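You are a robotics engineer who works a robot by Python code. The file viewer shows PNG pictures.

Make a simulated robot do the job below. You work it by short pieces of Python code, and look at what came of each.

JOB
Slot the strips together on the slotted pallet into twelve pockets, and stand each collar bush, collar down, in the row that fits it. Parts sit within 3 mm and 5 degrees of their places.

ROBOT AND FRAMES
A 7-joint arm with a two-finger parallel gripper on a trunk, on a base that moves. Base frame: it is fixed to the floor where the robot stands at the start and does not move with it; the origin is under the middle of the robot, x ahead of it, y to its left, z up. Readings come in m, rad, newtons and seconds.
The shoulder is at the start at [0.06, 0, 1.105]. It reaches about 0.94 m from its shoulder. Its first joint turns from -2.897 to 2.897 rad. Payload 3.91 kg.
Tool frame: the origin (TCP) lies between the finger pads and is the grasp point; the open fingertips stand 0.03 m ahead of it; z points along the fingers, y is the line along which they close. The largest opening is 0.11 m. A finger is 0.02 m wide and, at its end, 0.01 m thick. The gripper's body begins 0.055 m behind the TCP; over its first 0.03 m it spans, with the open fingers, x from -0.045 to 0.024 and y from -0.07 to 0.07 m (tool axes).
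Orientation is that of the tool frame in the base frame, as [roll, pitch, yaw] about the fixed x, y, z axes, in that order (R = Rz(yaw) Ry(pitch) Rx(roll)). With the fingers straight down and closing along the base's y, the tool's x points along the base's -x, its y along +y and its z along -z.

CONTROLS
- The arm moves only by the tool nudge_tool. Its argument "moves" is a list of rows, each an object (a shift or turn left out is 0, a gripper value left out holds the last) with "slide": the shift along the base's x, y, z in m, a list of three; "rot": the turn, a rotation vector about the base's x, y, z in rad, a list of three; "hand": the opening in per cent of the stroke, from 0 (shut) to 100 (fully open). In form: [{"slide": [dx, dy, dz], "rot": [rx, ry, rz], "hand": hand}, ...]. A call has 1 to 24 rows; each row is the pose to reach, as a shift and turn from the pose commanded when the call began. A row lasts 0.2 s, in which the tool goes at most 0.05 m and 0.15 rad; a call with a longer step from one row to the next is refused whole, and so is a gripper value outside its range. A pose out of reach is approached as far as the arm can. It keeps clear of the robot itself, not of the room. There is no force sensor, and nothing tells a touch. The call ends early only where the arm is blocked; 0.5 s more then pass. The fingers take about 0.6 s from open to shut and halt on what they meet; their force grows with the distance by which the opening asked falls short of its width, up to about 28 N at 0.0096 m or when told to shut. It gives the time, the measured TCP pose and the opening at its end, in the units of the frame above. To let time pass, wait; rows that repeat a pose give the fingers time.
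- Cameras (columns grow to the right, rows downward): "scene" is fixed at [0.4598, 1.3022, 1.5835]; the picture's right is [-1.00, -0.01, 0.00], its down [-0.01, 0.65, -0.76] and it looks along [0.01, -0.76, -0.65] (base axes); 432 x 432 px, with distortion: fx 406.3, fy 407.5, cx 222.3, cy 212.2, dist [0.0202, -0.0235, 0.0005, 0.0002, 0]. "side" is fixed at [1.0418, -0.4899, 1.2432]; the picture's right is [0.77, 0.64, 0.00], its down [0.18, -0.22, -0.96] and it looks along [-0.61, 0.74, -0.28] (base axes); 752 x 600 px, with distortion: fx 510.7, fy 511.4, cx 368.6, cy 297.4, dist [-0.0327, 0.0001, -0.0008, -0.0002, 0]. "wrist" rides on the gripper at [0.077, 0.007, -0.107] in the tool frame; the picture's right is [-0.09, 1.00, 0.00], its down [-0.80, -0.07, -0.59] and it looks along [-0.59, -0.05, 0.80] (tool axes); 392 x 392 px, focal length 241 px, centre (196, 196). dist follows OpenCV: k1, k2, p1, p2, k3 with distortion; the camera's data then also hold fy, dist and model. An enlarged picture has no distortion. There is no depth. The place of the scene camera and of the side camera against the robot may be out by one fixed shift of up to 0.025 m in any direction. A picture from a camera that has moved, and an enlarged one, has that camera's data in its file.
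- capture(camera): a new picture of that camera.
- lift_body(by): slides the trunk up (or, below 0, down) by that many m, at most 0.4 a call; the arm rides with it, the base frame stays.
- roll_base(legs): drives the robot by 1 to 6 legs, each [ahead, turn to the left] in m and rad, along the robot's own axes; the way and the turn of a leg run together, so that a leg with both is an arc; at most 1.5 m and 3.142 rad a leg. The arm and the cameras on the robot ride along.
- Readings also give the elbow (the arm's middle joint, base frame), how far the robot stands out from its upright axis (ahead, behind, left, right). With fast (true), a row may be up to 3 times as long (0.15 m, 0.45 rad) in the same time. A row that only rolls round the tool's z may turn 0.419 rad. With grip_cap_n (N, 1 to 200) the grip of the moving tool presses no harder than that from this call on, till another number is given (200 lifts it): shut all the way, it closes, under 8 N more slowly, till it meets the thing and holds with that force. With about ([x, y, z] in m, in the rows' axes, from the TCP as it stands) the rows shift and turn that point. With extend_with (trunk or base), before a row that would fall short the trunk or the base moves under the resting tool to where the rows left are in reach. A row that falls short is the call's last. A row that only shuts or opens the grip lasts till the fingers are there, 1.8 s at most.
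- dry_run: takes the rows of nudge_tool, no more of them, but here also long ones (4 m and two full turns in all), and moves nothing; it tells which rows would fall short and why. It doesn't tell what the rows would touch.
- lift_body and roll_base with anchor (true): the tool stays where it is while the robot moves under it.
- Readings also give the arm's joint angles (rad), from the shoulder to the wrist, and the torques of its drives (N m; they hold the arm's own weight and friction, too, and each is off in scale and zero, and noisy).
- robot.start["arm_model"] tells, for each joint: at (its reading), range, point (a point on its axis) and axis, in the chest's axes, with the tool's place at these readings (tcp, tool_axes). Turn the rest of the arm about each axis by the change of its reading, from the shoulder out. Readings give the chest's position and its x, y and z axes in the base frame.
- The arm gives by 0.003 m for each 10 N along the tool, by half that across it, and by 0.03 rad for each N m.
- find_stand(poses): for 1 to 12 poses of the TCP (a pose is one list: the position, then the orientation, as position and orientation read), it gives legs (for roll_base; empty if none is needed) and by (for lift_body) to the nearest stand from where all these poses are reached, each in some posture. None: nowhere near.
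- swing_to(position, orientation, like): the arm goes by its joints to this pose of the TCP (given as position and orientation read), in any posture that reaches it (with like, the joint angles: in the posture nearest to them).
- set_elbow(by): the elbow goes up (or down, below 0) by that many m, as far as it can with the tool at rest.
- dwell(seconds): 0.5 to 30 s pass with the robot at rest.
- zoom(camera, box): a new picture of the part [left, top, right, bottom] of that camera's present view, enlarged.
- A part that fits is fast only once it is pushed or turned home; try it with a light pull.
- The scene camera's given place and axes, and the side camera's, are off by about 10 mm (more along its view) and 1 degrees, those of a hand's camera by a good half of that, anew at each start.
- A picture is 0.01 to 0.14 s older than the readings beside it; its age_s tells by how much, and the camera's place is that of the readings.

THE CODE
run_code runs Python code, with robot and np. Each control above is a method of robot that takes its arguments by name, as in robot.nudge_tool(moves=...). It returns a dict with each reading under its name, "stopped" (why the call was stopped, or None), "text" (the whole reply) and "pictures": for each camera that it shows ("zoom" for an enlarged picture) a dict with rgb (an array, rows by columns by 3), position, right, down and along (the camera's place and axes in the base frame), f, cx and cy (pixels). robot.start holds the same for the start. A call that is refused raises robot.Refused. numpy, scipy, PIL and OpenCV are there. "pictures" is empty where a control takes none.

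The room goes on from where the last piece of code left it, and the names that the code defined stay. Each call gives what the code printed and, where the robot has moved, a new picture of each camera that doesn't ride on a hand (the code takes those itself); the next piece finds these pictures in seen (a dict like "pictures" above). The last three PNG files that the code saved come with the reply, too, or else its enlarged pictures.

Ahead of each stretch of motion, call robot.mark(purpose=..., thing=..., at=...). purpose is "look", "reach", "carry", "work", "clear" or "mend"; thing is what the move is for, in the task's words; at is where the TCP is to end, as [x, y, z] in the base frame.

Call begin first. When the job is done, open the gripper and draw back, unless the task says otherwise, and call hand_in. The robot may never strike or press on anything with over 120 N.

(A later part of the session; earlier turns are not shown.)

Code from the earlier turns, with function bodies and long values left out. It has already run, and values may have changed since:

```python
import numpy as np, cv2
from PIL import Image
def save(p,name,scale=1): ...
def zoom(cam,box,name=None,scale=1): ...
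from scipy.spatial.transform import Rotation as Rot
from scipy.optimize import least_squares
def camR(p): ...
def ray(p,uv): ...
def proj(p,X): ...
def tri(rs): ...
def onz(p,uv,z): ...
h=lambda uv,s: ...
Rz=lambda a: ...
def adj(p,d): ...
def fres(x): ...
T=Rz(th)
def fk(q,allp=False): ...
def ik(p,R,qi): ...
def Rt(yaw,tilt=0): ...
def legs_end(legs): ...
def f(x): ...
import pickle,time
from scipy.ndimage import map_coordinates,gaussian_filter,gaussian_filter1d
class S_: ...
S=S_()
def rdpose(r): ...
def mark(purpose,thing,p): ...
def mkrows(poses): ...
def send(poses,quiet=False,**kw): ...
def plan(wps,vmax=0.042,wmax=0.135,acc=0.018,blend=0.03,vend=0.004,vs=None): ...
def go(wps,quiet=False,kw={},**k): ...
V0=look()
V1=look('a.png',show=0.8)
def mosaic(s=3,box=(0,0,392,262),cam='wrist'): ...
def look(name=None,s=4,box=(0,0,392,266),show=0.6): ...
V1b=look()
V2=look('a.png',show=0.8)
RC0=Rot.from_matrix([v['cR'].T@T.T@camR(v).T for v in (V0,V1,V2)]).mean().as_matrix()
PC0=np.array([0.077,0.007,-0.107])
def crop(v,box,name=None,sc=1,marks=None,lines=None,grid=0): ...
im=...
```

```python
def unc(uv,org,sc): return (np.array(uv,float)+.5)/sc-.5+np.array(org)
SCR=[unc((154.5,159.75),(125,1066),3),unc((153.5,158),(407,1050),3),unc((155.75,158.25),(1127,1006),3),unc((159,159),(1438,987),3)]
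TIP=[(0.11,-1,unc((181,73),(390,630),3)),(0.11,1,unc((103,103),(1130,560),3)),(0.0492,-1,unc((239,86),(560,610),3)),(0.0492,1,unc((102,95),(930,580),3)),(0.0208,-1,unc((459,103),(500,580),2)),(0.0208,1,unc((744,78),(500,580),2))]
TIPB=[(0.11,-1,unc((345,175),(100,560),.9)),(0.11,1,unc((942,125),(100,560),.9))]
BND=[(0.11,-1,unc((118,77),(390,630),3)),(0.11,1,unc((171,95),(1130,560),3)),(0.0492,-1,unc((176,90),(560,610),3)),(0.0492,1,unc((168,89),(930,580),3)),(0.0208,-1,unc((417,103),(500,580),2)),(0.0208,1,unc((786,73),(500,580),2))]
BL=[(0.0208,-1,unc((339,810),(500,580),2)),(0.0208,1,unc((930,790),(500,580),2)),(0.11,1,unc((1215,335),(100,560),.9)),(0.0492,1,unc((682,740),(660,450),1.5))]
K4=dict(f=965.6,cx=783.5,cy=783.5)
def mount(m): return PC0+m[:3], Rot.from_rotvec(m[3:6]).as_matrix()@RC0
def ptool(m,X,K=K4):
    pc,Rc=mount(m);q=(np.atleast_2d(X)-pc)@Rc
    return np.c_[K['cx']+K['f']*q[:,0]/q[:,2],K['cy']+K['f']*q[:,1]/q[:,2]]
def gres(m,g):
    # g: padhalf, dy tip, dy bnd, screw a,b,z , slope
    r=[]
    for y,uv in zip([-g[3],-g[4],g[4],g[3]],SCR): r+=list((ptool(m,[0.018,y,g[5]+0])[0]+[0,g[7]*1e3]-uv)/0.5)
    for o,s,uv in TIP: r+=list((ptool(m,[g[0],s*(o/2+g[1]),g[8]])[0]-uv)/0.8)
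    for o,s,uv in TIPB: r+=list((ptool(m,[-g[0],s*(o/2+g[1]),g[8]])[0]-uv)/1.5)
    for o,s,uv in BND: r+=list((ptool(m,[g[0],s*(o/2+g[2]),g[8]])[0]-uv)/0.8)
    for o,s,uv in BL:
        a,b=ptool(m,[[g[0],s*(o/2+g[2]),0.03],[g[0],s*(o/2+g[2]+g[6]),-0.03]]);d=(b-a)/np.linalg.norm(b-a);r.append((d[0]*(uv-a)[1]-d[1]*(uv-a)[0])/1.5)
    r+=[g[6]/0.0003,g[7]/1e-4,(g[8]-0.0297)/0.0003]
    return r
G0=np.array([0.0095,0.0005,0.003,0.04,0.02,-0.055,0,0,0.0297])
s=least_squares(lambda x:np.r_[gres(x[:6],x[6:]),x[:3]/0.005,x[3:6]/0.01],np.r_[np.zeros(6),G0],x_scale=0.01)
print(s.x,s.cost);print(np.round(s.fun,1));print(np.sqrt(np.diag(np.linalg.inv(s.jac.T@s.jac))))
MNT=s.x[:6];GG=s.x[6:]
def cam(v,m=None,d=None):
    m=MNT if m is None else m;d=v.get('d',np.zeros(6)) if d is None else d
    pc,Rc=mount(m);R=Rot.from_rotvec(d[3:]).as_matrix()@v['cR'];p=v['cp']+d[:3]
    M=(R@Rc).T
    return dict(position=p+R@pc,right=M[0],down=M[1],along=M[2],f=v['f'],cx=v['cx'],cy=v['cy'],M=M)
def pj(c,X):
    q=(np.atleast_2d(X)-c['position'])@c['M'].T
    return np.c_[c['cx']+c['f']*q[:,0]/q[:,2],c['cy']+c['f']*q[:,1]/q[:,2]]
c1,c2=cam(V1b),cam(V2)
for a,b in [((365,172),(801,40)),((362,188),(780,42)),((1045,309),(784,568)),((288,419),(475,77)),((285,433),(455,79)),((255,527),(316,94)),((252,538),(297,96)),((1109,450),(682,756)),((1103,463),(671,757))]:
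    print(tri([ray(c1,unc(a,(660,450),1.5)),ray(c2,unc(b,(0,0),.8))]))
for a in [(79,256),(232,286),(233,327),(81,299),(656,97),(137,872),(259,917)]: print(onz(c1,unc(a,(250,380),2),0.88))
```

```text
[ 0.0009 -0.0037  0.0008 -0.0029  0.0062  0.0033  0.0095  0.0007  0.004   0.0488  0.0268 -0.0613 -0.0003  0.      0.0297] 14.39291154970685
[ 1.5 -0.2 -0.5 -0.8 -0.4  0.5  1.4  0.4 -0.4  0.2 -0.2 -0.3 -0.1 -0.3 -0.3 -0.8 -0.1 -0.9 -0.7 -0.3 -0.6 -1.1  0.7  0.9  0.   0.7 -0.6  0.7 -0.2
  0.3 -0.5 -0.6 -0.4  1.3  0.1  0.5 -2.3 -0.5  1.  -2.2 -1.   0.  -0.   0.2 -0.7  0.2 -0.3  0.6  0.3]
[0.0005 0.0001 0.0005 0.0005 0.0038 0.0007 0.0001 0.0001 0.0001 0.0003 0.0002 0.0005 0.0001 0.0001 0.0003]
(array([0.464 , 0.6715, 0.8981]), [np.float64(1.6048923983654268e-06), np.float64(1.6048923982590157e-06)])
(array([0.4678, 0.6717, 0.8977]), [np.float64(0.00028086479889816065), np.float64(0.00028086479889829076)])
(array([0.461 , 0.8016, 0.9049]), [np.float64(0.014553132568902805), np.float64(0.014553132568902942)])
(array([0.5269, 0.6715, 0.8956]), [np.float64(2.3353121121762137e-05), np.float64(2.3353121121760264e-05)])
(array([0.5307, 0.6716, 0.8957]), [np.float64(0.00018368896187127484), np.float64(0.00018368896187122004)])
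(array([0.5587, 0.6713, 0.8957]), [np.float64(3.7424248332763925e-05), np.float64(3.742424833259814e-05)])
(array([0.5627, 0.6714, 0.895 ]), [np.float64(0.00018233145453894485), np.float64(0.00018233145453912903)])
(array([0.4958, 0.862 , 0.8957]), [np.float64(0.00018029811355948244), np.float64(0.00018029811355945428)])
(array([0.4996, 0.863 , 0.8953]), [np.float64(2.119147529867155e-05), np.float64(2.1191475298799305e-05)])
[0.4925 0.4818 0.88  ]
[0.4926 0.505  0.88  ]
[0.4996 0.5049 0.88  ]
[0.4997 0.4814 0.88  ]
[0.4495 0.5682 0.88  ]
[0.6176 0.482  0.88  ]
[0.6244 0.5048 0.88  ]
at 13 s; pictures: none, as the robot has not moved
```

```python
from scipy.spatial import ConvexHull
def gmask(v,o):
    K=dict(f=v['f'],cx=v['cx'],cy=v['cy']);m=np.zeros(v['rgb'].shape[:2],np.uint8)
    def box(x,y,z):
        P=ptool(MNT,[[a,b,c] for a in x for b in y for c in z],K);cv2.fillConvexPoly(m,cv2.convexHull(np.round(P).astype(np.int32)),1)
    for s in(-1,1):
        box((-.0105,.0105),(s*(o/2-.0003),s*(o/2+.0105)),(-.045,.0305));box((-.0105,.0105),(s*o/2,s*(o/2+.019)),(-.045,.004))
        box((-.013,.013),(s*(o/2+.002),s*(o/2+.021)),(-.055,-.042))
    k=v['f']/965.6;tr=lambda x,y:[(x-783.5)*k+v['cx'],(y-783.5)*k+v['cy']]
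    cv2.fillConvexPoly(m,np.array([tr(0,1038),tr(1568,935),tr(1568,1568),tr(0,1568)]).astype(np.int32),1)
    return cv2.dilate(m,np.ones((7,7),np.uint8))
def prep(v,o=None):
    im=v['rgb'].astype(np.float32)
    v['ch']={'b':gaussian_filter(im[...,2],0.7),'g':gaussian_filter(im.mean(2),0.7),'r':gaussian_filter(im[...,0],0.7)}
    if 'cp' in v: v['mask']=gmask(v,v['rd']['opening'] if o is None else o)
    else: v['mask']=np.zeros(im.shape[:2],np.uint8)
def meas(v,c,A,B,I,ch='b',pol=1,rng=5,step=14,thr=4,occ=None,trim=0.1):
    """edge A-B, I a point on the inner side; pol=+1: inner is brighter. returns [(t,uv)]"""
    A,B=np.array(A,float),np.array(B,float)
    if min(((np.array([A,B])-c['position'])@c['M'][2]))<0.02: return []
    a,b,i=pj(c,[A,B,I]);L=np.linalg.norm(b-a)
    if L<4: return []
    d=(b-a)/L;n=np.array([-d[1],d[0]])
    if n@(i-a)<0:n=-n
    N=int(np.clip(L/step,1,40));hw=min(step/2,L*0.5/N*0.65);out=[];H,W=v['mask'].shape
    tt=(np.arange(N)+.5)/N
    if N>2: e=min(trim,4/L);tt=e+tt*(1-2*e)
    off=np.arange(-rng-1,rng+1.01,0.25)
    for t in tt:
        X=A+(B-A)*t;q=pj(c,X)[0];m=rng+hw+2
        if not(m<q[0]<W-m and m<q[1]<H-m): continue
        G=q+off[:,None,None]*n+np.linspace(-hw,hw,7)[None,:,None]*d
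        if v['mask'][G[::4,::3,1].astype(int),G[::4,::3,0].astype(int)].any(): continue
        if occ is not None and occ(c['position'],X): continue
        pr=map_coordinates(v['ch'][ch],[G[...,1],G[...,0]],order=1).mean(1)
        g=gaussian_filter1d(pr,2,order=1)*4;g=g*pol if pol else np.abs(g)
        k=4+np.argmax(g[4:-4])
        if g[k]<thr or k in(4,len(g)-5): continue
        dd=0.5*(g[k-1]-g[k+1])/(g[k-1]-2*g[k]+g[k+1]-1e-9)
        out.append((t,q+n*(off[k]+dd*.25)))
    return out
def frame(p,yaw,pitch=0,roll=0):
    R=Rz(yaw)@Rot.from_rotvec([pitch,roll,0]).as_matrix();p=np.array(p,float)
    return lambda a,b,c=0:p+R@np.array([a,b,c])
# strip local axes: a across, b along, c up; origin: centre of top face
def white_edges(F,P,tag=''):
    t,L,pi,cw=P['tw']/2,P['Lw']/2,P['pitch'],P['cw']/2;E=[]
    ed=[-L]+[k*pi+s*cw for k in range(-2,3) for s in(-1,1)]+[L]
    for a,b in zip(ed[::2],ed[1::2]):
        for s in(-1,1): E.append((F(s*t,a),F(s*t,b),F(0,(a+b)/2),'b',1,tag+'L'))
    for s in(-1,1): E.append((F(-t,s*L),F(t,s*L),F(0,0),'b',1,tag+'E'))
    return E
def blue_edges(F,P,tag=''):
    t,L=P['tb']/2,P['Lb']/2;E=[]
    for s in(-1,1): E.append((F(s*t,-L),F(s*t,L),F(0,0),'b',1,tag+'L'));E.append((F(-t,s*L),F(t,s*L),F(0,0),'b',1,tag+'E'))
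    return E
def rect(F,a0,a1,b0,b1,c,ch,pol,tag):
    C=[F(a0,b0,c),F(a1,b0,c),F(a1,b1,c),F(a0,b1,c)];I=F((a0+a1)/2,(b0+b1)/2,c)
    return [(C[i],C[(i+1)%4],I,ch,pol,tag) for i in range(4)]
KIND='BWBBWWBBW'
PM=dict(tw=.004,tb=.004,Lw=.227,Lb=.154,pitch=.050,cw=.007,zw=.896,zb=.896,pu=.5595,pv=.4175,pyaw=0.,pz=.878,sw=.007,sl=.0234,sv=.0755,s0=-.0635,s1=-.0293,s2=.0133,s3=.0635,PW=.22,PL=.30)
for i in range(9): PM['u%d'%i]=.466+.0314*i;PM['v%d'%i]=.7485;PM['a%d'%i]=0.
def pallet_edges(P):
    F=frame([P['pu'],P['pv'],P['pz']],P['pyaw']);E=[]
    for k in range(4):
        for s in(-1,1): E+=rect(F,P['s%d'%k]-P['sw']/2,P['s%d'%k]+P['sw']/2,s*P['sv']-P['sl']/2,s*P['sv']+P['sl']/2,0,'g',-1,'slot')
    return E
def rack_edges(P,idx):
    E=[]
    for i in idx:
        w=KIND[i]=='W';F=frame([P['u%d'%i],P['v%d'%i],P['zw' if w else 'zb']],P['a%d'%i])
        E+=(white_edges if w else blue_edges)(F,P,KIND[i]+str(i))
    return E
def overlay(v,E,name,box=None,sc=0.8,c=None,marks=None):
    c=c or cam(v);box=box or (0,0,v['rgb'].shape[1],v['rgb'].shape[0])
    return crop(v,box,name,sc,lines=[tuple(pj(c,[e[0],e[1]])) for e in E if min((np.array([e[0],e[1]])-c['position'])@c['M'][2])>0.02],marks=marks)
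for v in (V0,V1b,V2): prep(v)
E=pallet_edges(PM)+rack_edges(PM,range(9))
overlay(V1b,E,'a.png',(200,380,1450,1020),1);overlay(V2,E,'b.png');_=overlay(V0,E,'c.png',(380,720,1350,1020),1.3)
```

```text
at 13 s; pictures: a.png, b.png, c.png
```

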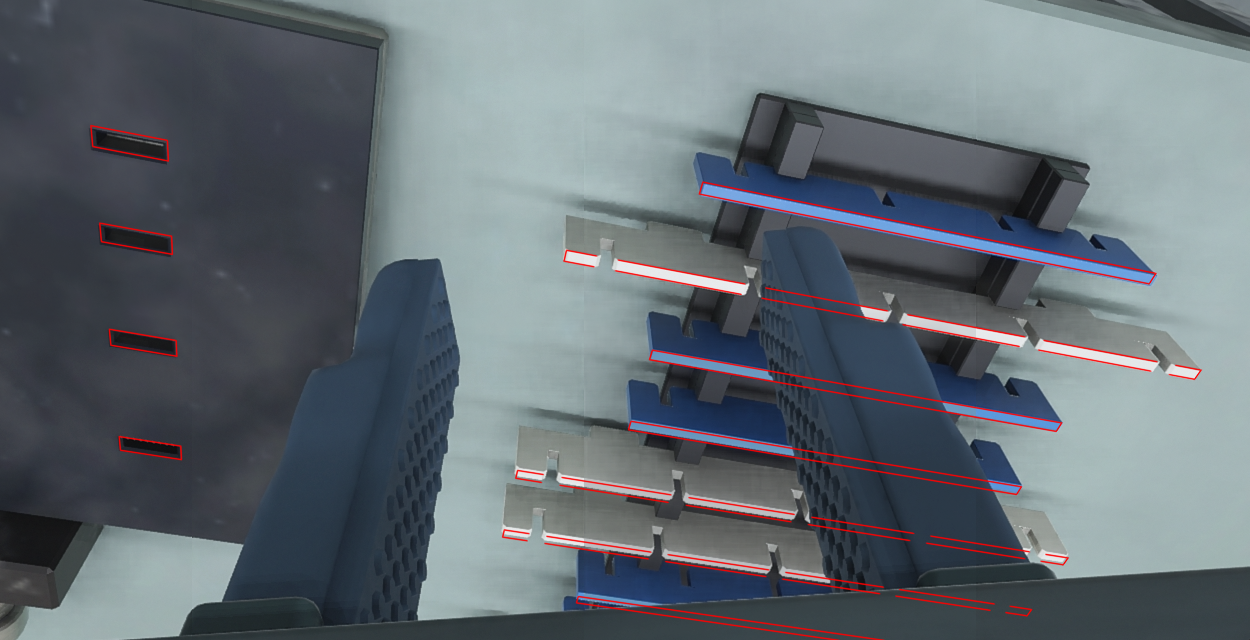

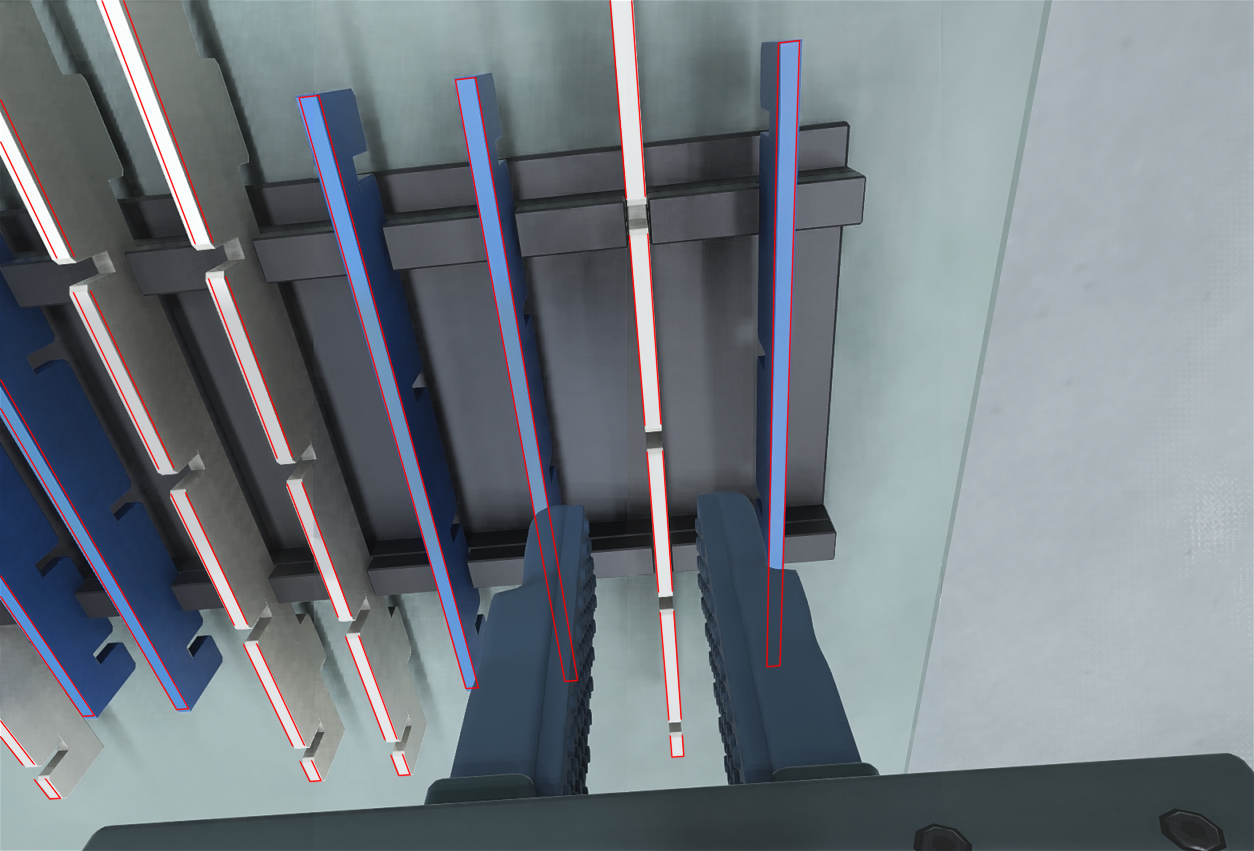

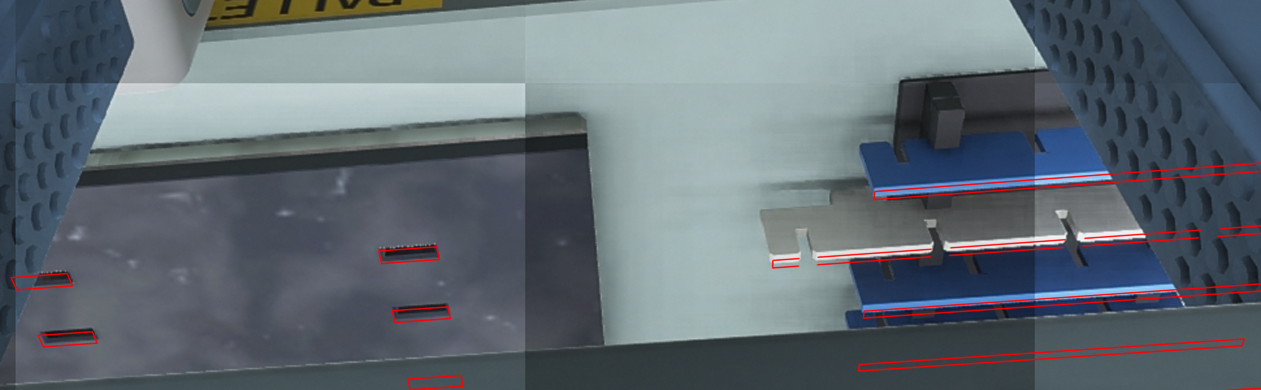

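```python
def measall(v,E,c=None,rng=5,occ=None,thr=None):
    c=c or cam(v);idx=[];uv=[]
    for j,e in enumerate(E):
        for t,q in meas(v,c,e[0],e[1],e[2],e[3],e[4],rng=rng,occ=occ,thr=(thr or (1.5 if e[5] in('slot','pal') else 5))): idx.append(j);uv.append(q)
    return np.array(idx,int),np.array(uv).reshape(-1,2)
def eres(c,E,idx,uv):
    if len(idx)==0: return np.zeros(0)
    A=np.array([e[0] for e in E])[idx];B=np.array([e[1] for e in E])[idx]
    n=np.cross((A-c['position'])@c['M'].T,(B-c['position'])@c['M'].T);n/=np.linalg.norm(n[:,:2],axis=1)[:,None]
    return n[:,0]*(uv[:,0]-c['cx'])+n[:,1]*(uv[:,1]-c['cy'])+n[:,2]*c['f']
def rob(r,k=1.0): return np.sign(r)*k*np.sqrt(np.log1p((r/k)**2))
SIGD=np.array([.0006]*3+[.003]*3)
def BA(views,efs,P,free,prior={},fitmount=True,rngs=(7,4,3),sig=1.0,verbose=True):
    global MNT,GG
    P=dict(P);P0=dict(P);nv=len(views)
    for rng in rngs:
        Ms=[measall(v,ef(P),rng=rng) for v,ef in zip(views,efs)]
        x0=np.r_[[P[k] for k in free],np.concatenate([v.get('d',np.zeros(6)) for v in views]),(np.r_[MNT,GG] if fitmount else [])];nf=len(free)
        def f(x):
            Q=dict(P);Q.update(zip(free,x[:nf]));m=x[nf+6*nv:nf+6*nv+6] if fitmount else MNT;r=[]
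            for i,(v,ef) in enumerate(zip(views,efs)):
                d=x[nf+6*i:nf+6*i+6];r+=[rob(eres(cam(v,m,d),ef(Q),*Ms[i]),max(.7,rng/4))/sig,d/v.get('sig',SIGD)]
            r.append([(Q[k]-prior[k][0])/prior[k][1] if k in prior else (Q[k]-P0[k])/0.01 for k in free])
            if fitmount: r+=[gres(m,x[nf+6*nv+6:]),m[:3]/.005,m[3:]/.01]
            return np.concatenate(r)
        s=least_squares(f,x0,x_scale=0.001,max_nfev=15);x=s.x
        P.update(zip(free,x[:nf]))
        for i,v in enumerate(views): v['d']=x[nf+6*i:nf+6*i+6].copy()
        if fitmount: MNT=x[nf+6*nv:nf+6*nv+6].copy();GG=x[nf+6*nv+6:].copy()
    sd=np.sqrt(np.diag(np.linalg.inv(s.jac.T@s.jac)))
    if verbose:
        print(' '.join('%s=%.2f(%.2f)'%(k,P[k]*1e3,sd[i]*1e3) for i,k in enumerate(free)))
        for v,ef,M in zip(views,efs,Ms):
            r=eres(cam(v),ef(P),*M);print('n',len(r),'med',np.round(np.median(np.abs(r)),2),'d',np.round(v['d']*1e3,2))
        if fitmount: print('mount',np.round(MNT*1e3,2),np.round(sd[nf+6*nv:nf+6*nv+6]*1e3,2))
    BA.Ms=Ms
    return P
V0['d']=np.array([0.002,0,0,0,0,0.])
free=['tw','tb','Lw','Lb','pitch','cw','zw','zb','pu','pv','pz','sw','sl','s0','s1','s2','s3']+[k+str(i) for i in range(9) for k in 'uva']
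pri={'s0':(-.0635,.0002),'s1':(-.0292,.0003),'s2':(.0133,.0003),'s3':(.0635,.0002)}
t0=time.time()
PM=BA([V0,V1b,V2],[lambda P:pallet_edges(P)+rack_edges(P,range(3)),lambda P:pallet_edges(P)+rack_edges(P,range(7)),lambda P:rack_edges(P,range(9))],PM,free,pri);print(time.time()-t0)
```

```text
tw=4.14(0.03) tb=4.03(0.03) Lw=226.23(0.80) Lb=154.00(0.60) pitch=50.00(10.00) cw=7.00(10.00) zw=898.40(0.81) zb=898.48(0.81) pu=561.70(0.69) pv=417.74(0.59) pz=879.51(0.92) sw=7.26(0.15) sl=23.45(0.23) s0=-63.39(0.17) s1=-29.23(0.17) s2=13.10(0.19) s3=63.50(0.18) u0=466.65(0.47) v0=748.92(0.65) a0=0.10(1.56) u1=497.64(0.51) v1=747.88(0.67) a1=0.39(1.46) u2=528.56(0.56) v2=748.91(0.65) a2=1.92(1.74) u3=559.58(0.63) v3=748.87(0.66) a3=1.80(1.76) u4=590.57(0.71) v4=747.75(0.80) a4=2.52(1.83) u5=621.52(0.80) v5=747.78(0.77) a5=3.47(2.07) u6=652.40(0.91) v6=748.66(0.75) a6=3.13(2.70) u7=683.20(1.06) v7=748.45(0.83) a7=3.22(4.81) u8=713.77(1.40) v8=747.62(0.95) a8=1.36(7.52)
n 109 med 0.29 d [-0.21  0.26  0.39  0.65 -1.44  0.65]
n 266 med 0.18 d [-0.3   0.05  0.03 -0.85 -1.26  2.46]
n 599 med 0.15 d [ 0.55 -0.3  -0.44  3.15  3.77  2.11]
mount [ 2.02 -3.61  1.58 -2.64 -2.57  3.47] [0.29 0.08 0.41 0.42 1.91 0.67]
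6.961942672729492
at 13 s; pictures: none, as the robot has not moved
```

```python
def rectify(v,c,O,ex,ey,xr,yr,ppm=5,grid=10):
    xs=np.arange(xr[0],xr[1],1/ppm);ys=np.arange(yr[0],yr[1],1/ppm)
    X=np.array(O)+xs[None,:,None]*1e-3*np.array(ex)+ys[:,None,None]*1e-3*np.array(ey)
    q=pj(c,X.reshape(-1,3)).reshape(len(ys),len(xs),2).astype(np.float32)
    im=cv2.remap(v['rgb'],q[...,0],q[...,1],cv2.INTER_CUBIC)
    if grid:
        for x in range(int(np.ceil(xr[0]/grid))*grid,int(xr[1]),grid):
            a=int(round((x-xr[0])*ppm));cv2.line(im,(a,0),(a,7),(255,0,0));cv2.putText(im,str(x),(a-10,18),0,0.35,(255,0,0))
        for y in range(int(np.ceil(yr[0]/grid))*grid,int(yr[1]),grid):
            a=int(round((y-yr[0])*ppm));cv2.line(im,(0,a),(7,a),(255,0,0));cv2.putText(im,str(y),(9,a+4),0,0.35,(255,0,0))
    return im
def side_of(v,i,c=None,xr=(-120,120),ppm=5):
    c=c or cam(v);s=np.sign(c['position'][0]-PM['u%d'%i])
    return rectify(v,c,[PM['u%d'%i]+s*.002,PM['v%d'%i],PM['zw']],[0,1,0],[0,0,-1],xr,(-5,40),ppm)
save(np.vstack([side_of(V1b,1),side_of(V1b,4),side_of(V2,4),side_of(V2,5)]),'a.png')
save(np.vstack([side_of(V1b,0),side_of(V0,2),side_of(V2,3),side_of(V2,6),side_of(V2,7)]),'b.png')
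```

```text
at 13 s; pictures: a.png, b.png
```

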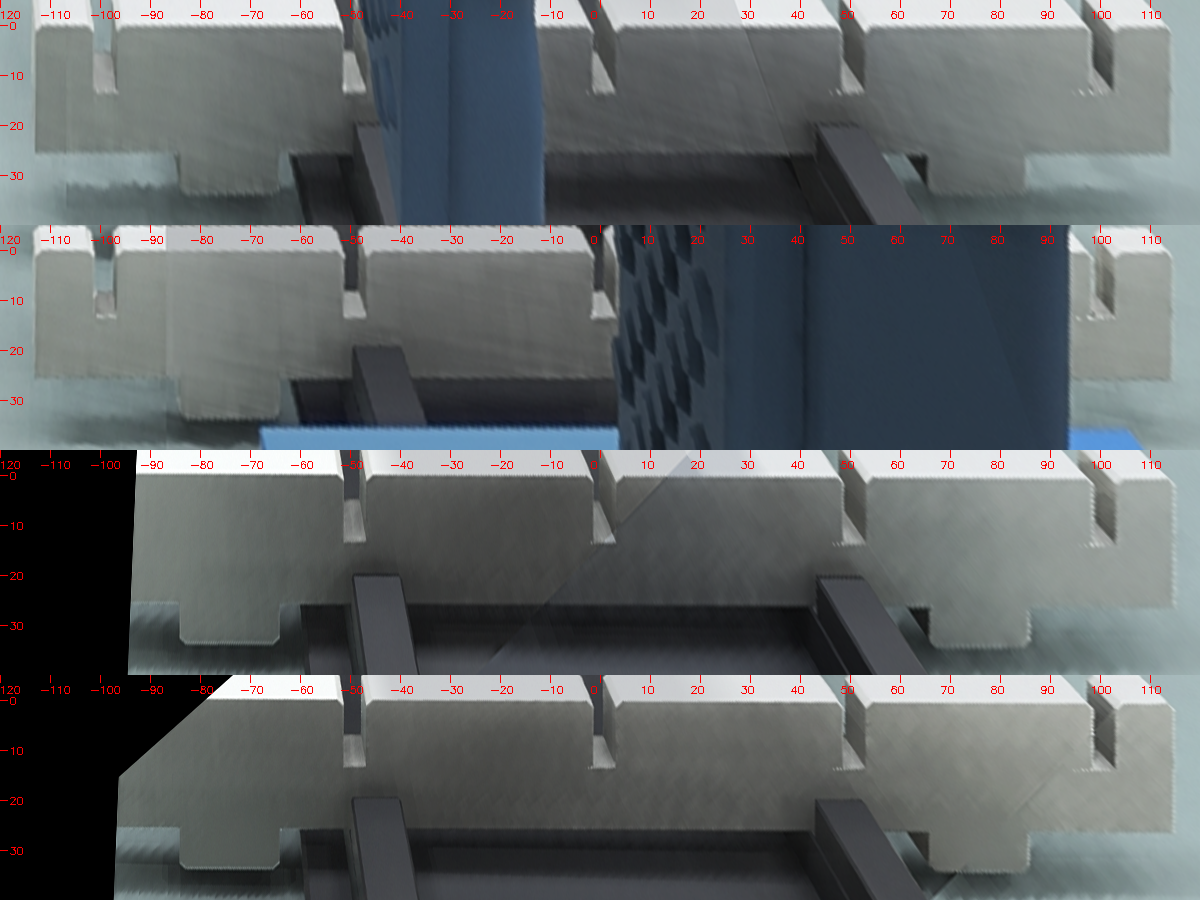

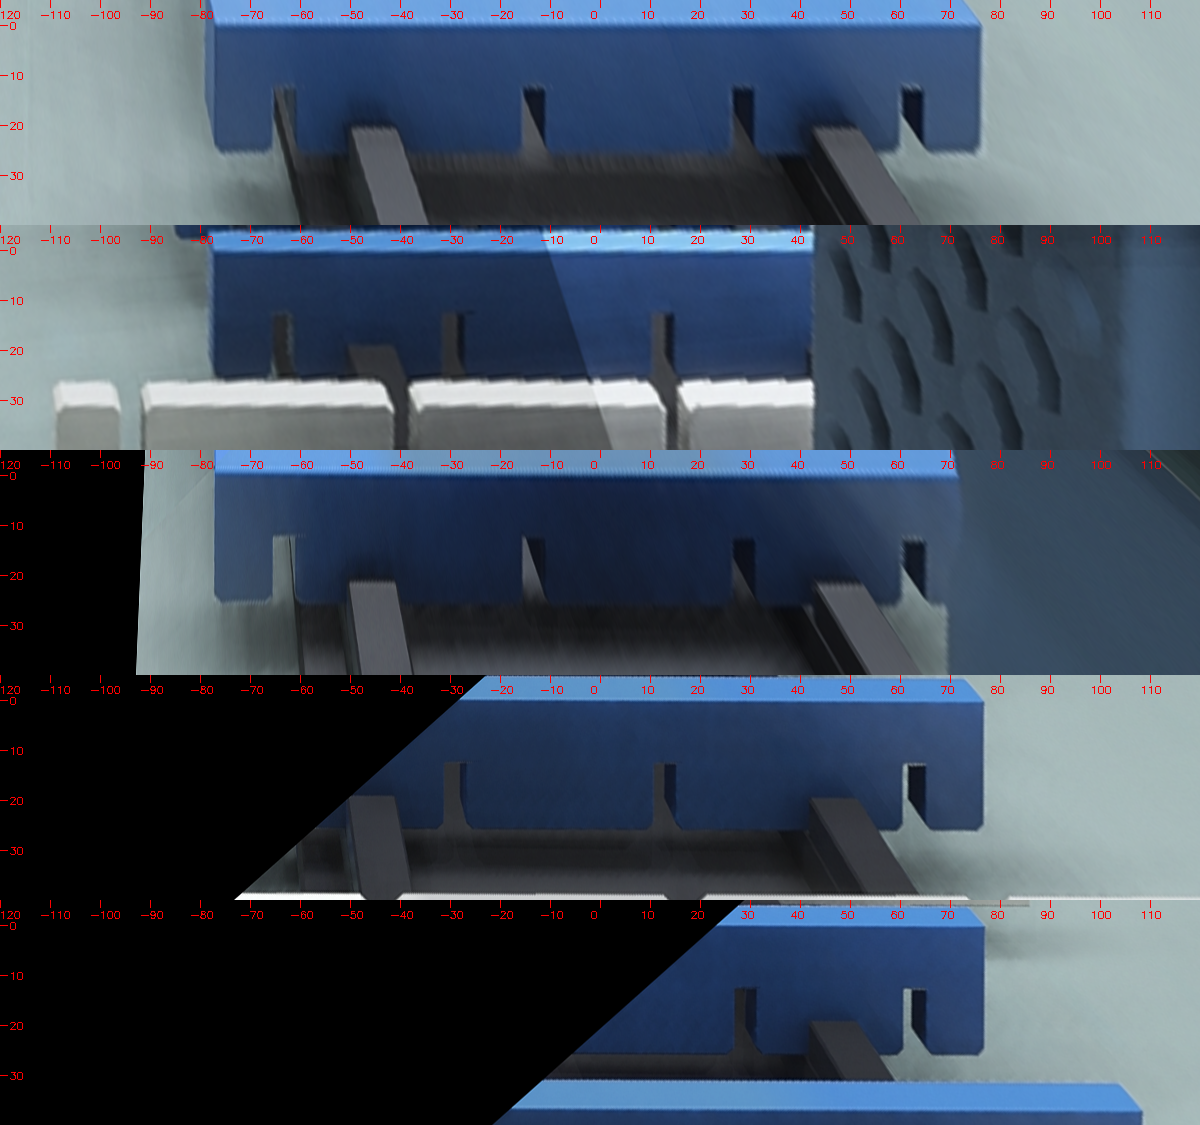

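```python
def white_edges(F,P,tag='',c=None):
    t,L,pi,cw=P['tw']/2,P['Lw']/2,P['pitch'],P['cw']/2;E=[]
    ed=[-L]+[k*pi+s*cw for k in range(-2,3) for s in(-1,1)]+[L]
    for a,b in zip(ed[::2],ed[1::2]):
        for s in(-1,1): E.append((F(s*t,a),F(s*t,b),F(0,(a+b)/2),'b',1,tag+'L'))
    return E
def rel(v,X):
    d=v['d'];R=Rot.from_rotvec(d[3:]).as_matrix()@v['cR'];return R.T@(np.array(X)-v['cp']-d[:3])
VC=0.7488;ZT=PM['zw']
for i in range(9):
    if KIND[i]=='W': PM['v%d'%i]=VC
PM['Lw']=0.227
tgt=np.array([PM['u1'],VC,ZT+0.013])-V2['d'][:3]*0.7
mark('reach','first white strip',tgt)
go([(tgt+[0,0,0.035],Rt(np.pi/2),17),(tgt,Rt(np.pi/2),17)],vmax=0.025)
V3=look();prep(V3);V3['d']=V2['d'].copy()
BA([V3],[lambda P:rack_edges(P,range(5))],PM,[],fitmount=False,rngs=(12,6,3))
print(rel(V3,[PM['u1'],VC,ZT]))
_=overlay(V3,rack_edges(PM,range(6)),'a.png')
```

```text
t 13.8 n 4 cmd [0.4973 0.749  0.9117] err mm [ 0.  -0.9 -0. ] mrad [ 2.  -0.6 -1.8] open 0.0188 q [-1.07  0.8   0.11  1.57 -0.11  0.77 -0.35] trunk [-0.55, 0.06]  

n 342 med 0.22 d [ 0.23 -0.5  -0.44  4.55  3.22  1.44]
[-0.0002 -0.0002  0.0129]
at 14 s; pictures: scene, side, a.png
```

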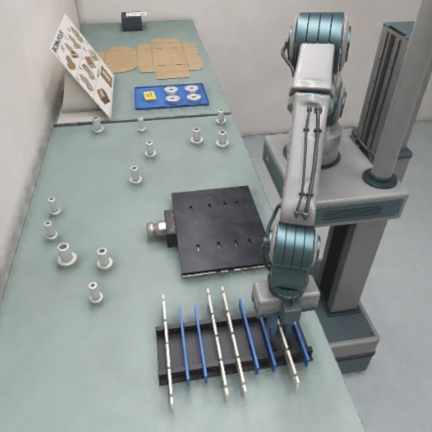

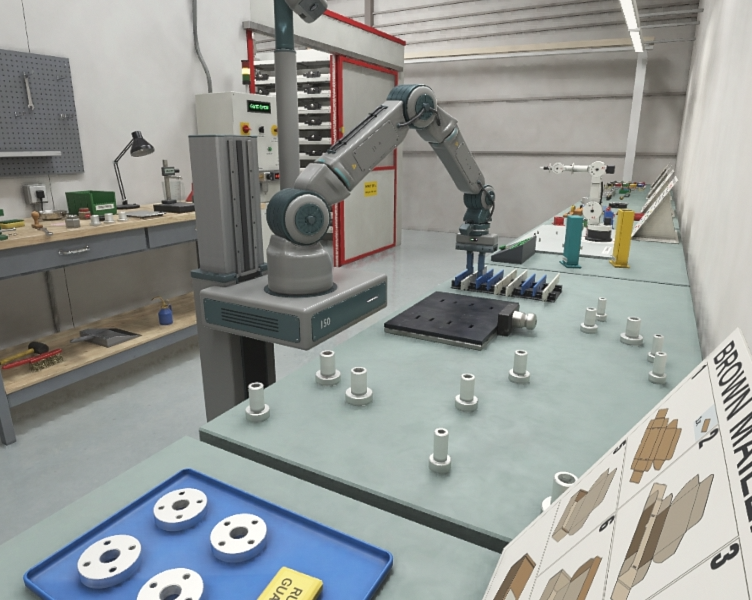

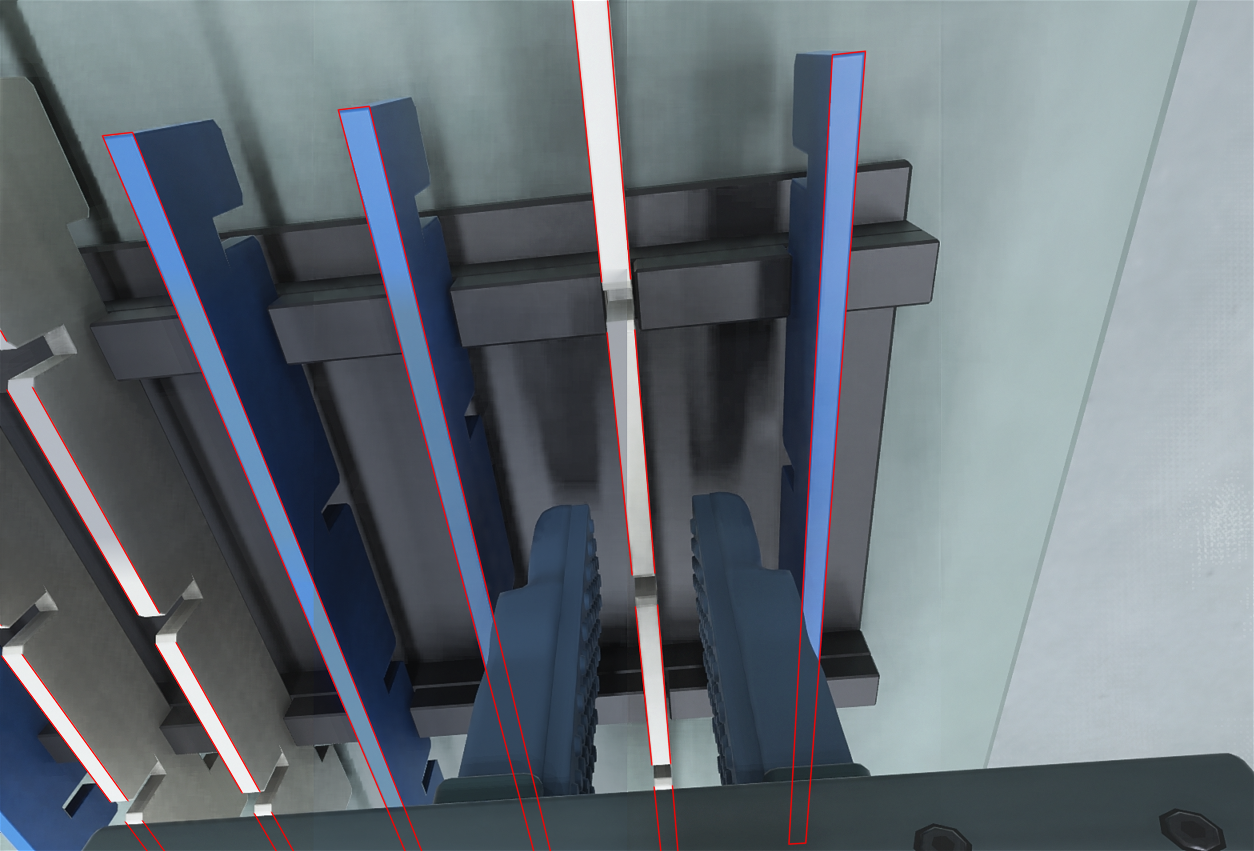

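```python
def grip(hd,n=1,**kw): return send([(S.p,S.R,hd)]*n,**kw)
grip(0)
V3b=look();prep(V3b)
g=S.p.copy()
hov=np.array([PM['pu']+PM['s0'],PM['pv'],0.945])
mark('carry','first white strip',[hov[0],hov[1],0.9185])
go([(g+[0,0,0.058],S.R,0),([hov[0],hov[1],0.97],S.R,0),(hov,S.R,0)],vs=[0.02,None,0.02],blend=0.025)
V4=look();prep(V4);V4['d']=np.zeros(6)
_=overlay(V4,pallet_edges(PM),'a.png')
```

```text
t 14.3 n 1 cmd [0.4973 0.749  0.9117] err mm [-0.  -0.8 -0.3] mrad [ 4.  -0.6 -1.8] open 0.0036 q [-1.07  0.8   0.11  1.57 -0.11  0.77 -0.35] trunk [-0.55, 0.06]  
t 17.5 n 14 cmd [0.4983 0.4177 0.945 ] err mm [-1.2 -0.6 -0.5] mrad [-4.   1.6 -1.8] open 0.0036 q [-0.59  0.28  0.08  2.48 -0.06  0.39 -0.85] trunk [-0.55, 0.06]
at 18 s; pictures: scene, side, a.png
```

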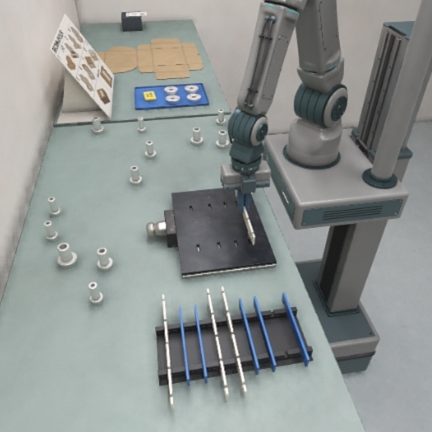

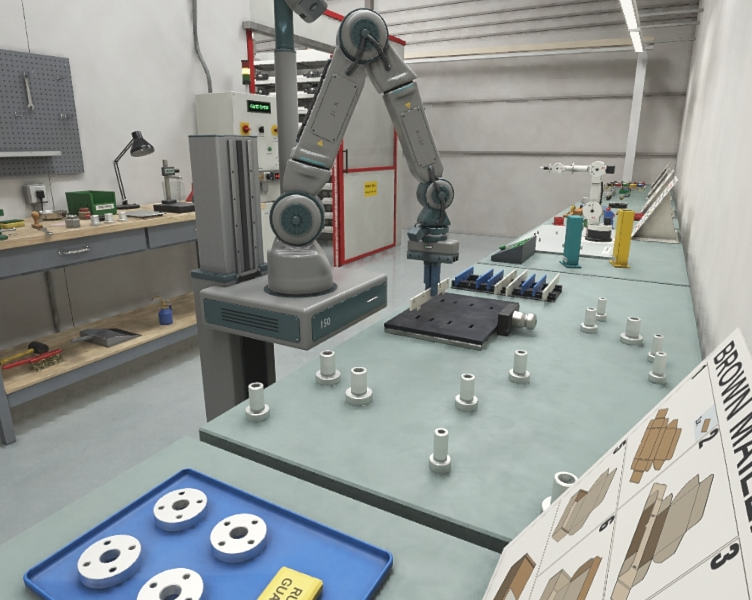

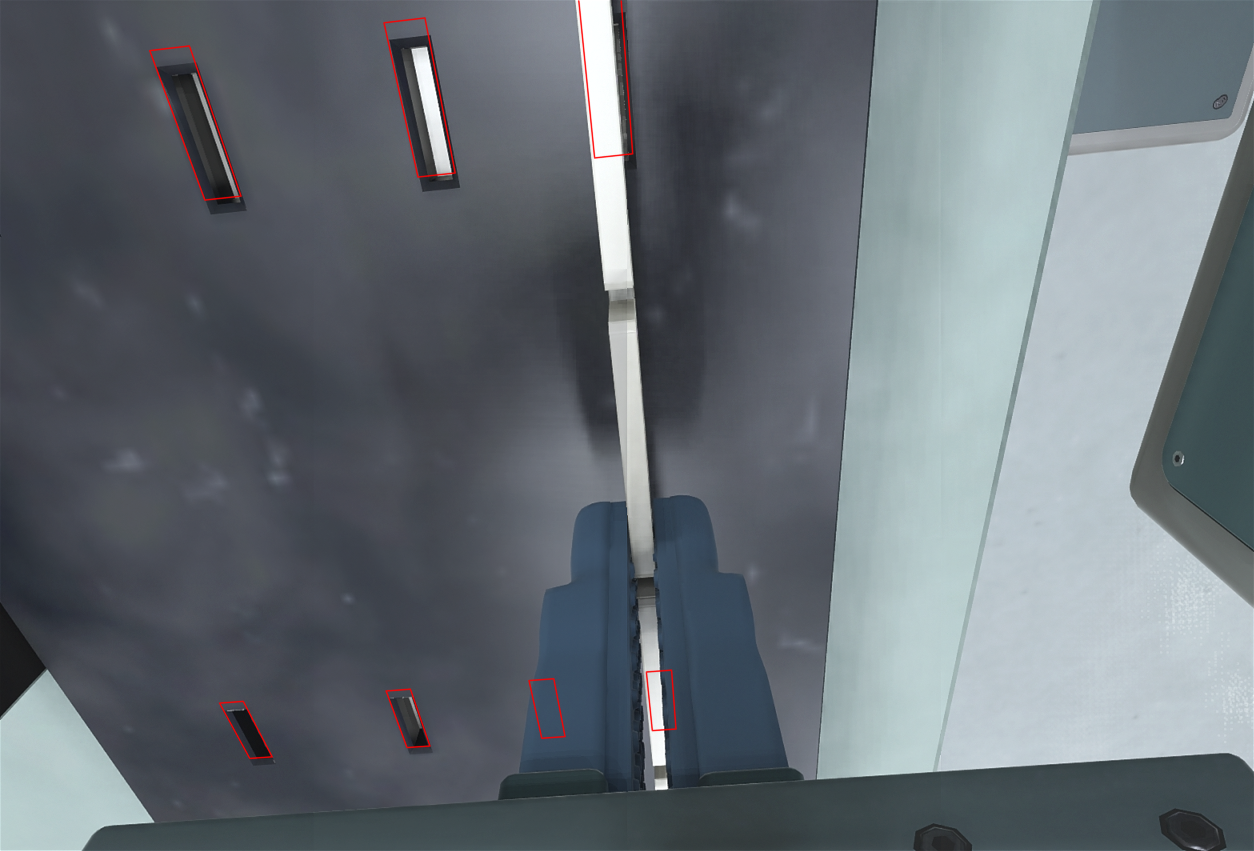

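```python
def pallet_edges(P,ks=range(4),outer=True):
    F=frame([P['pu'],P['pv'],P['pz']],P['pyaw']);E=[]
    for k in ks:
        for s in(-1,1): E+=rect(F,P['s%d'%k]-P['sw']/2,P['s%d'%k]+P['sw']/2,s*P['sv']-P['sl']/2,s*P['sv']+P['sl']/2,0,'g',-1,'slot')
    if outer: E+=rect(F,-P['PW']/2,P['PW']/2,-P['PL']/2,P['PL']/2,0,'g',-1,'pal')
    return E
PM['sv']=0.075;PM['pv']=0.4182
V4['d']=np.array([0,-0.0012,0,-0.004,0,0])
BA([V4],[lambda P:pallet_edges(P,[1,2,3],False)],PM,[],fitmount=False,rngs=(12,6))
print(onz(cam(V4),unc((877,0),(0,0),.8),PM['pz']),onz(cam(V4),unc((818,770),(0,0),.8),PM['pz']),onz(cam(V4),unc((100,745),(0,0),.8),PM['pz']))
print(onz(cam(V1b),unc((656,97),(250,380),2),PM['pz']))
E=pallet_edges(PM)
a=overlay(V4,E,None,(150,0,850,300),1.7);b=overlay(V4,E,None,(0,780,700,1040),1.7);save(np.vstack([a,b]),'a.png')
save(np.hstack([np.vstack([crop(v,(720,330,840,440),sc=3),crop(v,(750,690,870,800),sc=3),crop(v,(770,900,890,1010),sc=3)]) for v in (V3,V3b,V4)]),'b.png')
```

```text
n 94 med 0.39 d [ 0.66 -1.03 -1.26 -5.1  -0.89 -2.27]
[0.4515 0.3341 0.8795] [0.4517 0.5243 0.8795] [0.6719 0.4919 0.8795]
[0.4511 0.5685 0.8795]
at 18 s; pictures: a.png, b.png
```

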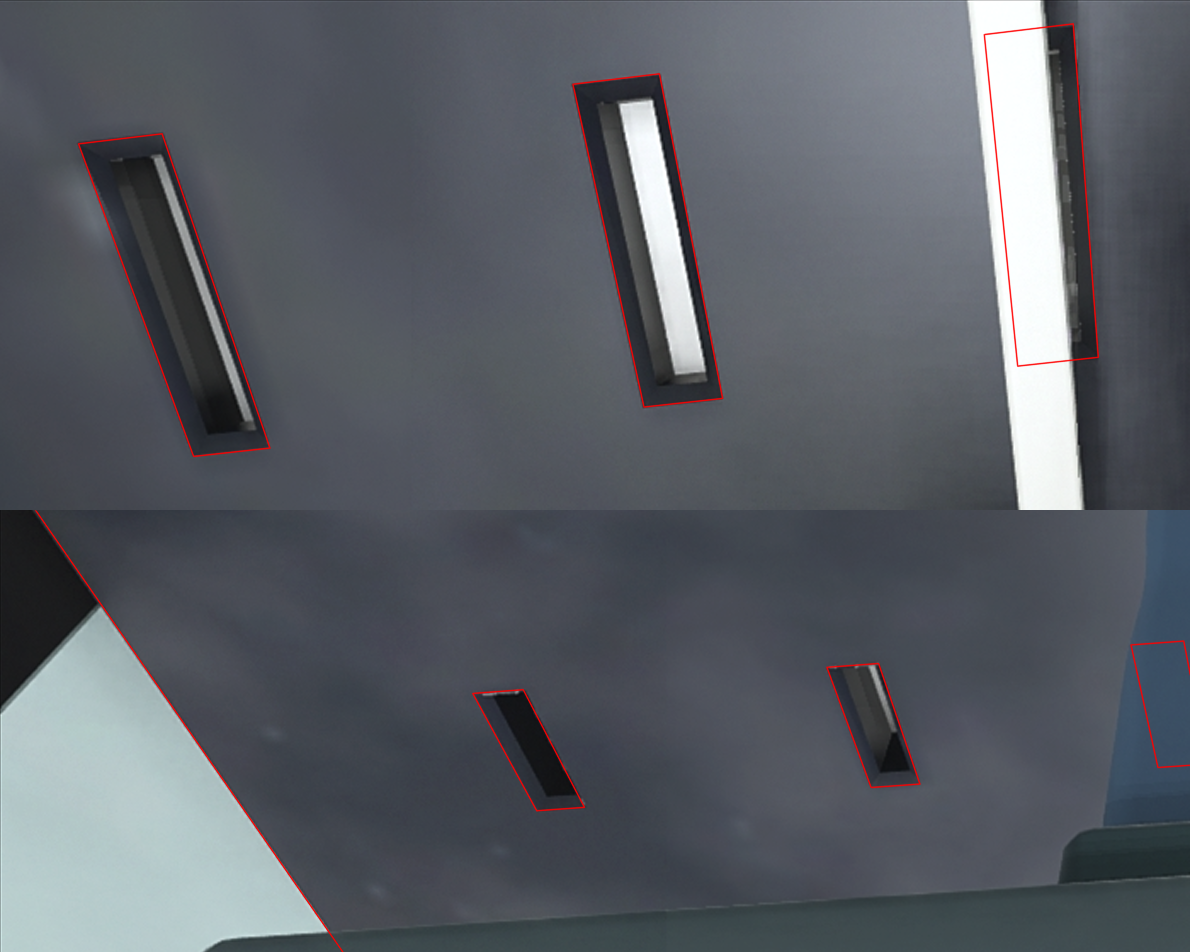

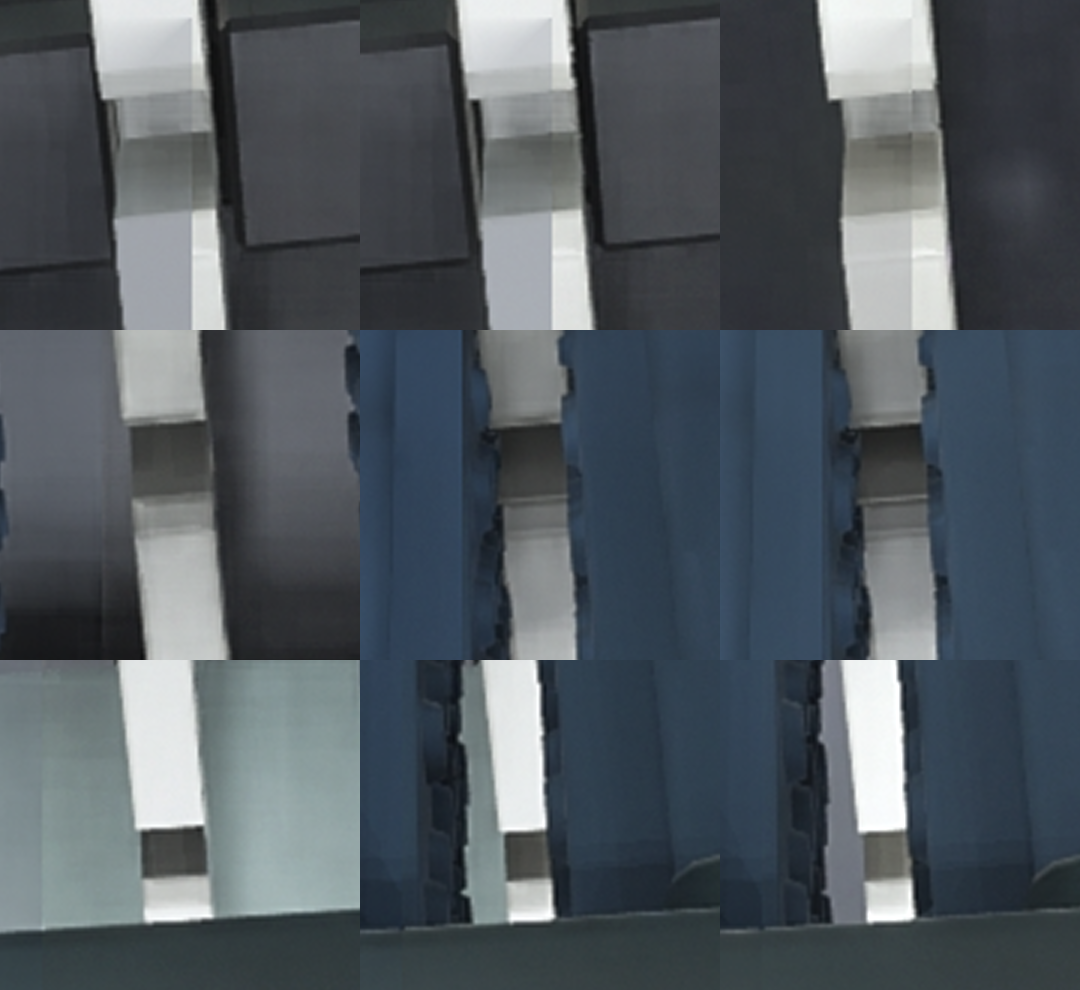

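```python
PM['nw']=0.0046;PM['nc']=0.0012
def notch_edges(F,P,cpos,tag='N',ks=range(-2,3)):
    E=[];t=P['tw']/2*0.8
    for k in ks:
        c=F(0,k*P['pitch']);ax=F(0,1)-F(0,0);al=(cpos-c)@ax;hz=cpos[2]-c[2] if abs((F(0,0,1)-F(0,0))[2])>.9 and (F(0,0,1)-F(0,0))[2]>0 else (cpos-c)@(F(0,0,1)-F(0,0))
        lat=abs((cpos-c)@(F(1,0)-F(0,0)));s=-np.sign(al);tn=abs(al)/hz
        if lat/hz>0.12 or tn<0.1: continue
        b=k*P['pitch']+s*P['nw']/2;E.append((F(-t,b,-P['nc']),F(t,b,-P['nc']),F(0,b+s*.01,-P['nc']),'g',1,tag))
        b=k*P['pitch']-s*(P['nw']/2+(P['nc'] if tn>1 else 0));z=0 if tn>1 else -P['nc'];E.append((F(-t,b,z),F(t,b,z),F(0,b-s*.01,z),'g',1,tag))
    return E
def wF(P,i): return frame([P['u%d'%i],P['v%d'%i],P['zw']],P['a%d'%i])
cp2,cp3=cam(V2)['position'],cam(V3)['position']
free=['tw','tb','Lb','zw','zb','nw','nc','pitch','pu','pv','pz','pyaw','sv','sw','sl','s0','s1','s2','s3','PW']+[k+str(i) for i in range(9) for k in 'ua']+['v%d'%i for i in (0,1,2,3,6,7)]
pri={'s0':(-.0633,.0002),'s1':(-.0292,.0003),'s2':(.0133,.0003),'s3':(.0633,.0002),'nc':(.0012,.0002),'nw':(.0046,.0002),'pitch':(.05,.0002),'sv':(.075,.0002),'PW':(.22,.0005)}
EFS=[lambda P:pallet_edges(P,outer=False)+rack_edges(P,range(3)),lambda P:pallet_edges(P)+rack_edges(P,range(7)),lambda P:rack_edges(P,range(9))+notch_edges(wF(P,1),P,cp2),lambda P:rack_edges(P,range(6))+notch_edges(wF(P,1),P,cp3),lambda P:pallet_edges(P,[1,2,3])]
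VS=[V0,V1b,V2,V3,V4]
PM=BA(VS,EFS,PM,free,pri,rngs=(4,3))
```

```text
tw=4.13(0.02) tb=4.03(0.02) Lb=153.75(0.51) zw=898.88(0.62) zb=898.96(0.62) nw=4.47(0.09) nc=1.24(0.19) pitch=49.87(0.13) pu=560.33(0.43) pv=419.41(0.37) pz=881.09(0.59) pyaw=-0.75(1.46) sv=75.13(0.08) sw=7.36(0.04) sl=23.40(0.07) s0=-62.97(0.13) s1=-28.96(0.11) s2=13.13(0.11) s3=63.34(0.11) PW=219.80(0.24) u0=466.59(0.35) a0=-0.32(1.40) u1=497.54(0.36) a1=0.03(1.30) u2=528.46(0.40) a2=1.13(1.49) u3=559.40(0.44) a3=1.66(1.50) u4=590.34(0.49) a4=2.34(1.60) u5=621.24(0.56) a5=3.31(1.80) u6=652.07(0.64) a6=3.16(2.43) u7=682.84(0.77) a7=3.87(4.67) u8=713.36(1.08) a8=1.82(7.02) v0=749.22(0.47) v1=748.91(0.43) v2=749.17(0.48) v3=748.86(0.49) v6=748.91(0.58) v7=748.65(0.68)
n 110 med 0.29 d [-0.    0.37  0.18  1.64 -1.3   2.08]
n 307 med 0.18 d [-0.28  0.18 -0.28  0.4  -1.47  2.7 ]
n 609 med 0.16 d [ 0.5   0.11 -0.14  1.95  4.19  1.69]
n 380 med 0.2 d [ 0.14 -0.37 -0.07  3.31  3.36  0.94]
n 122 med 0.07 d [-0.34 -0.29  0.3  -1.44  1.98 -0.82]
mount [ 2.15 -3.63  1.68 -2.78 -3.66  3.31] [0.25 0.08 0.4  0.41 1.49 0.66]
at 18 s; pictures: none, as the robot has not moved
```

```python
def tpose(v):
    d=v['d'];return v['cp']+d[:3],Rot.from_rotvec(d[3:]).as_matrix()@v['cR']
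def to_tool(v,p,R):
    tp,tR=tpose(v);return tR.T@(np.array(p)-tp),tR.T@R
def Fof(p,R): return lambda a,b,c=0:p+R@np.array([a,b,c])
def held_fit(v,H,kind,sig=(.0004,.0003,.0002,.002,.002,.004),rngs=(6,3),extra=None):
    # H: (p,R) of strip in tool frame; fit small change in strip axes (a,b,c, rot a,b,c)
    tp,tR=tpose(v);c=cam(v);x=np.zeros(6)
    def pose(x): return H[0]+H[1]@x[:3],H[1]@Rot.from_rotvec(x[3:]).as_matrix()
    def ef(x):
        p,R=pose(x);F=Fof(tp+tR@p,tR@R)
        return (white_edges(F,PM)+notch_edges(F,PM,c['position'],ks=(-1,0,1))) if kind=='W' else blue_edges(F,PM)
    vv=dict(v);m=v['mask'].copy()
    # keep the channel between the fingers open
    K=dict(f=v['f'],cx=v['cx'],cy=v['cy']);ch=ptool(MNT,[[.02,-.0021,.013],[.02,.0021,.013],[-.053,.0021,.013],[-.053,-.0021,.013]],K)
    for rng in rngs:
        E=ef(x);i1,u1=measall(v,E,c,rng)
        vv['mask']=np.zeros_like(m);EN=[j for j,e in enumerate(E) if e[5]=='N']
        if EN:
            i2,u2=measall(vv,[E[j] for j in EN],c,min(rng,4));k=~np.isin(i1,EN);i1=np.r_[i1[k],np.array(EN)[i2]];u1=np.r_[u1[k],u2]
        s=least_squares(lambda x:np.r_[rob(eres(c,ef(x),i1,u1),.7),x/np.array(sig)],x,x_scale=1e-3);x=s.x
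    r=eres(c,ef(x),i1,u1);print('held n',len(r),'med',np.round(np.median(np.abs(r)),2),'dx',np.round(x*1e3,2),'ends',np.round(r[[E[j][5] in('N','E') for j in i1]],1))
    return pose(x)
def world(v,H):
    tp,tR=tpose(v);return tp+tR@H[0],tR@H[1]
H=to_tool(V3,[PM['u1'],PM['v1'],PM['zw']],Rz(PM['a1']));print(H)
H=held_fit(V4,H,'W');print(H)
def white_err(v,H,k):
    p,R=world(v,H);Fp=frame([PM['pu'],PM['pv'],PM['pz']],PM['pyaw'])
    e=np.array([p+R@[0,s*.075,-.034]-Fp(PM['s%d'%k],s*.075) for s in(-1,1)])
    print('tab err mm',np.round(e*1e3,2).tolist(),'rot mrad',np.round(Rot.from_matrix(R@Rz(PM['pyaw']).T).as_rotvec()*1e3,1));return e,Rot.from_matrix(R@Rz(PM['pyaw']).T).as_rotvec()
e,rv=white_err(V4,H,0)
```

```text
(array([-0.0002, -0.0002,  0.0128]), array([[ 0.0009, -1.    , -0.0033],
       [-1.    , -0.0009,  0.0034],
       [-0.0034,  0.0033, -1.    ]]))
held n 84 med 0.17 dx [-0.25  0.03  0.1   0.22 -0.01 -0.96] ends [ 0.3  0.  -0.1  0.9 -0.8 -0.1 -0.6]
(array([-0.0003,  0.0001,  0.0127]), array([[ 0.0019, -1.    , -0.0031],
       [-1.    , -0.0019,  0.0034],
       [-0.0034,  0.0031, -1.    ]]))
tab err mm [[0.42, -1.93, 17.87], [0.71, -1.94, 17.19]] rot mrad [-4.5 -1.4 -1.9]
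at 18 s; pictures: none, as the robot has not moved
```

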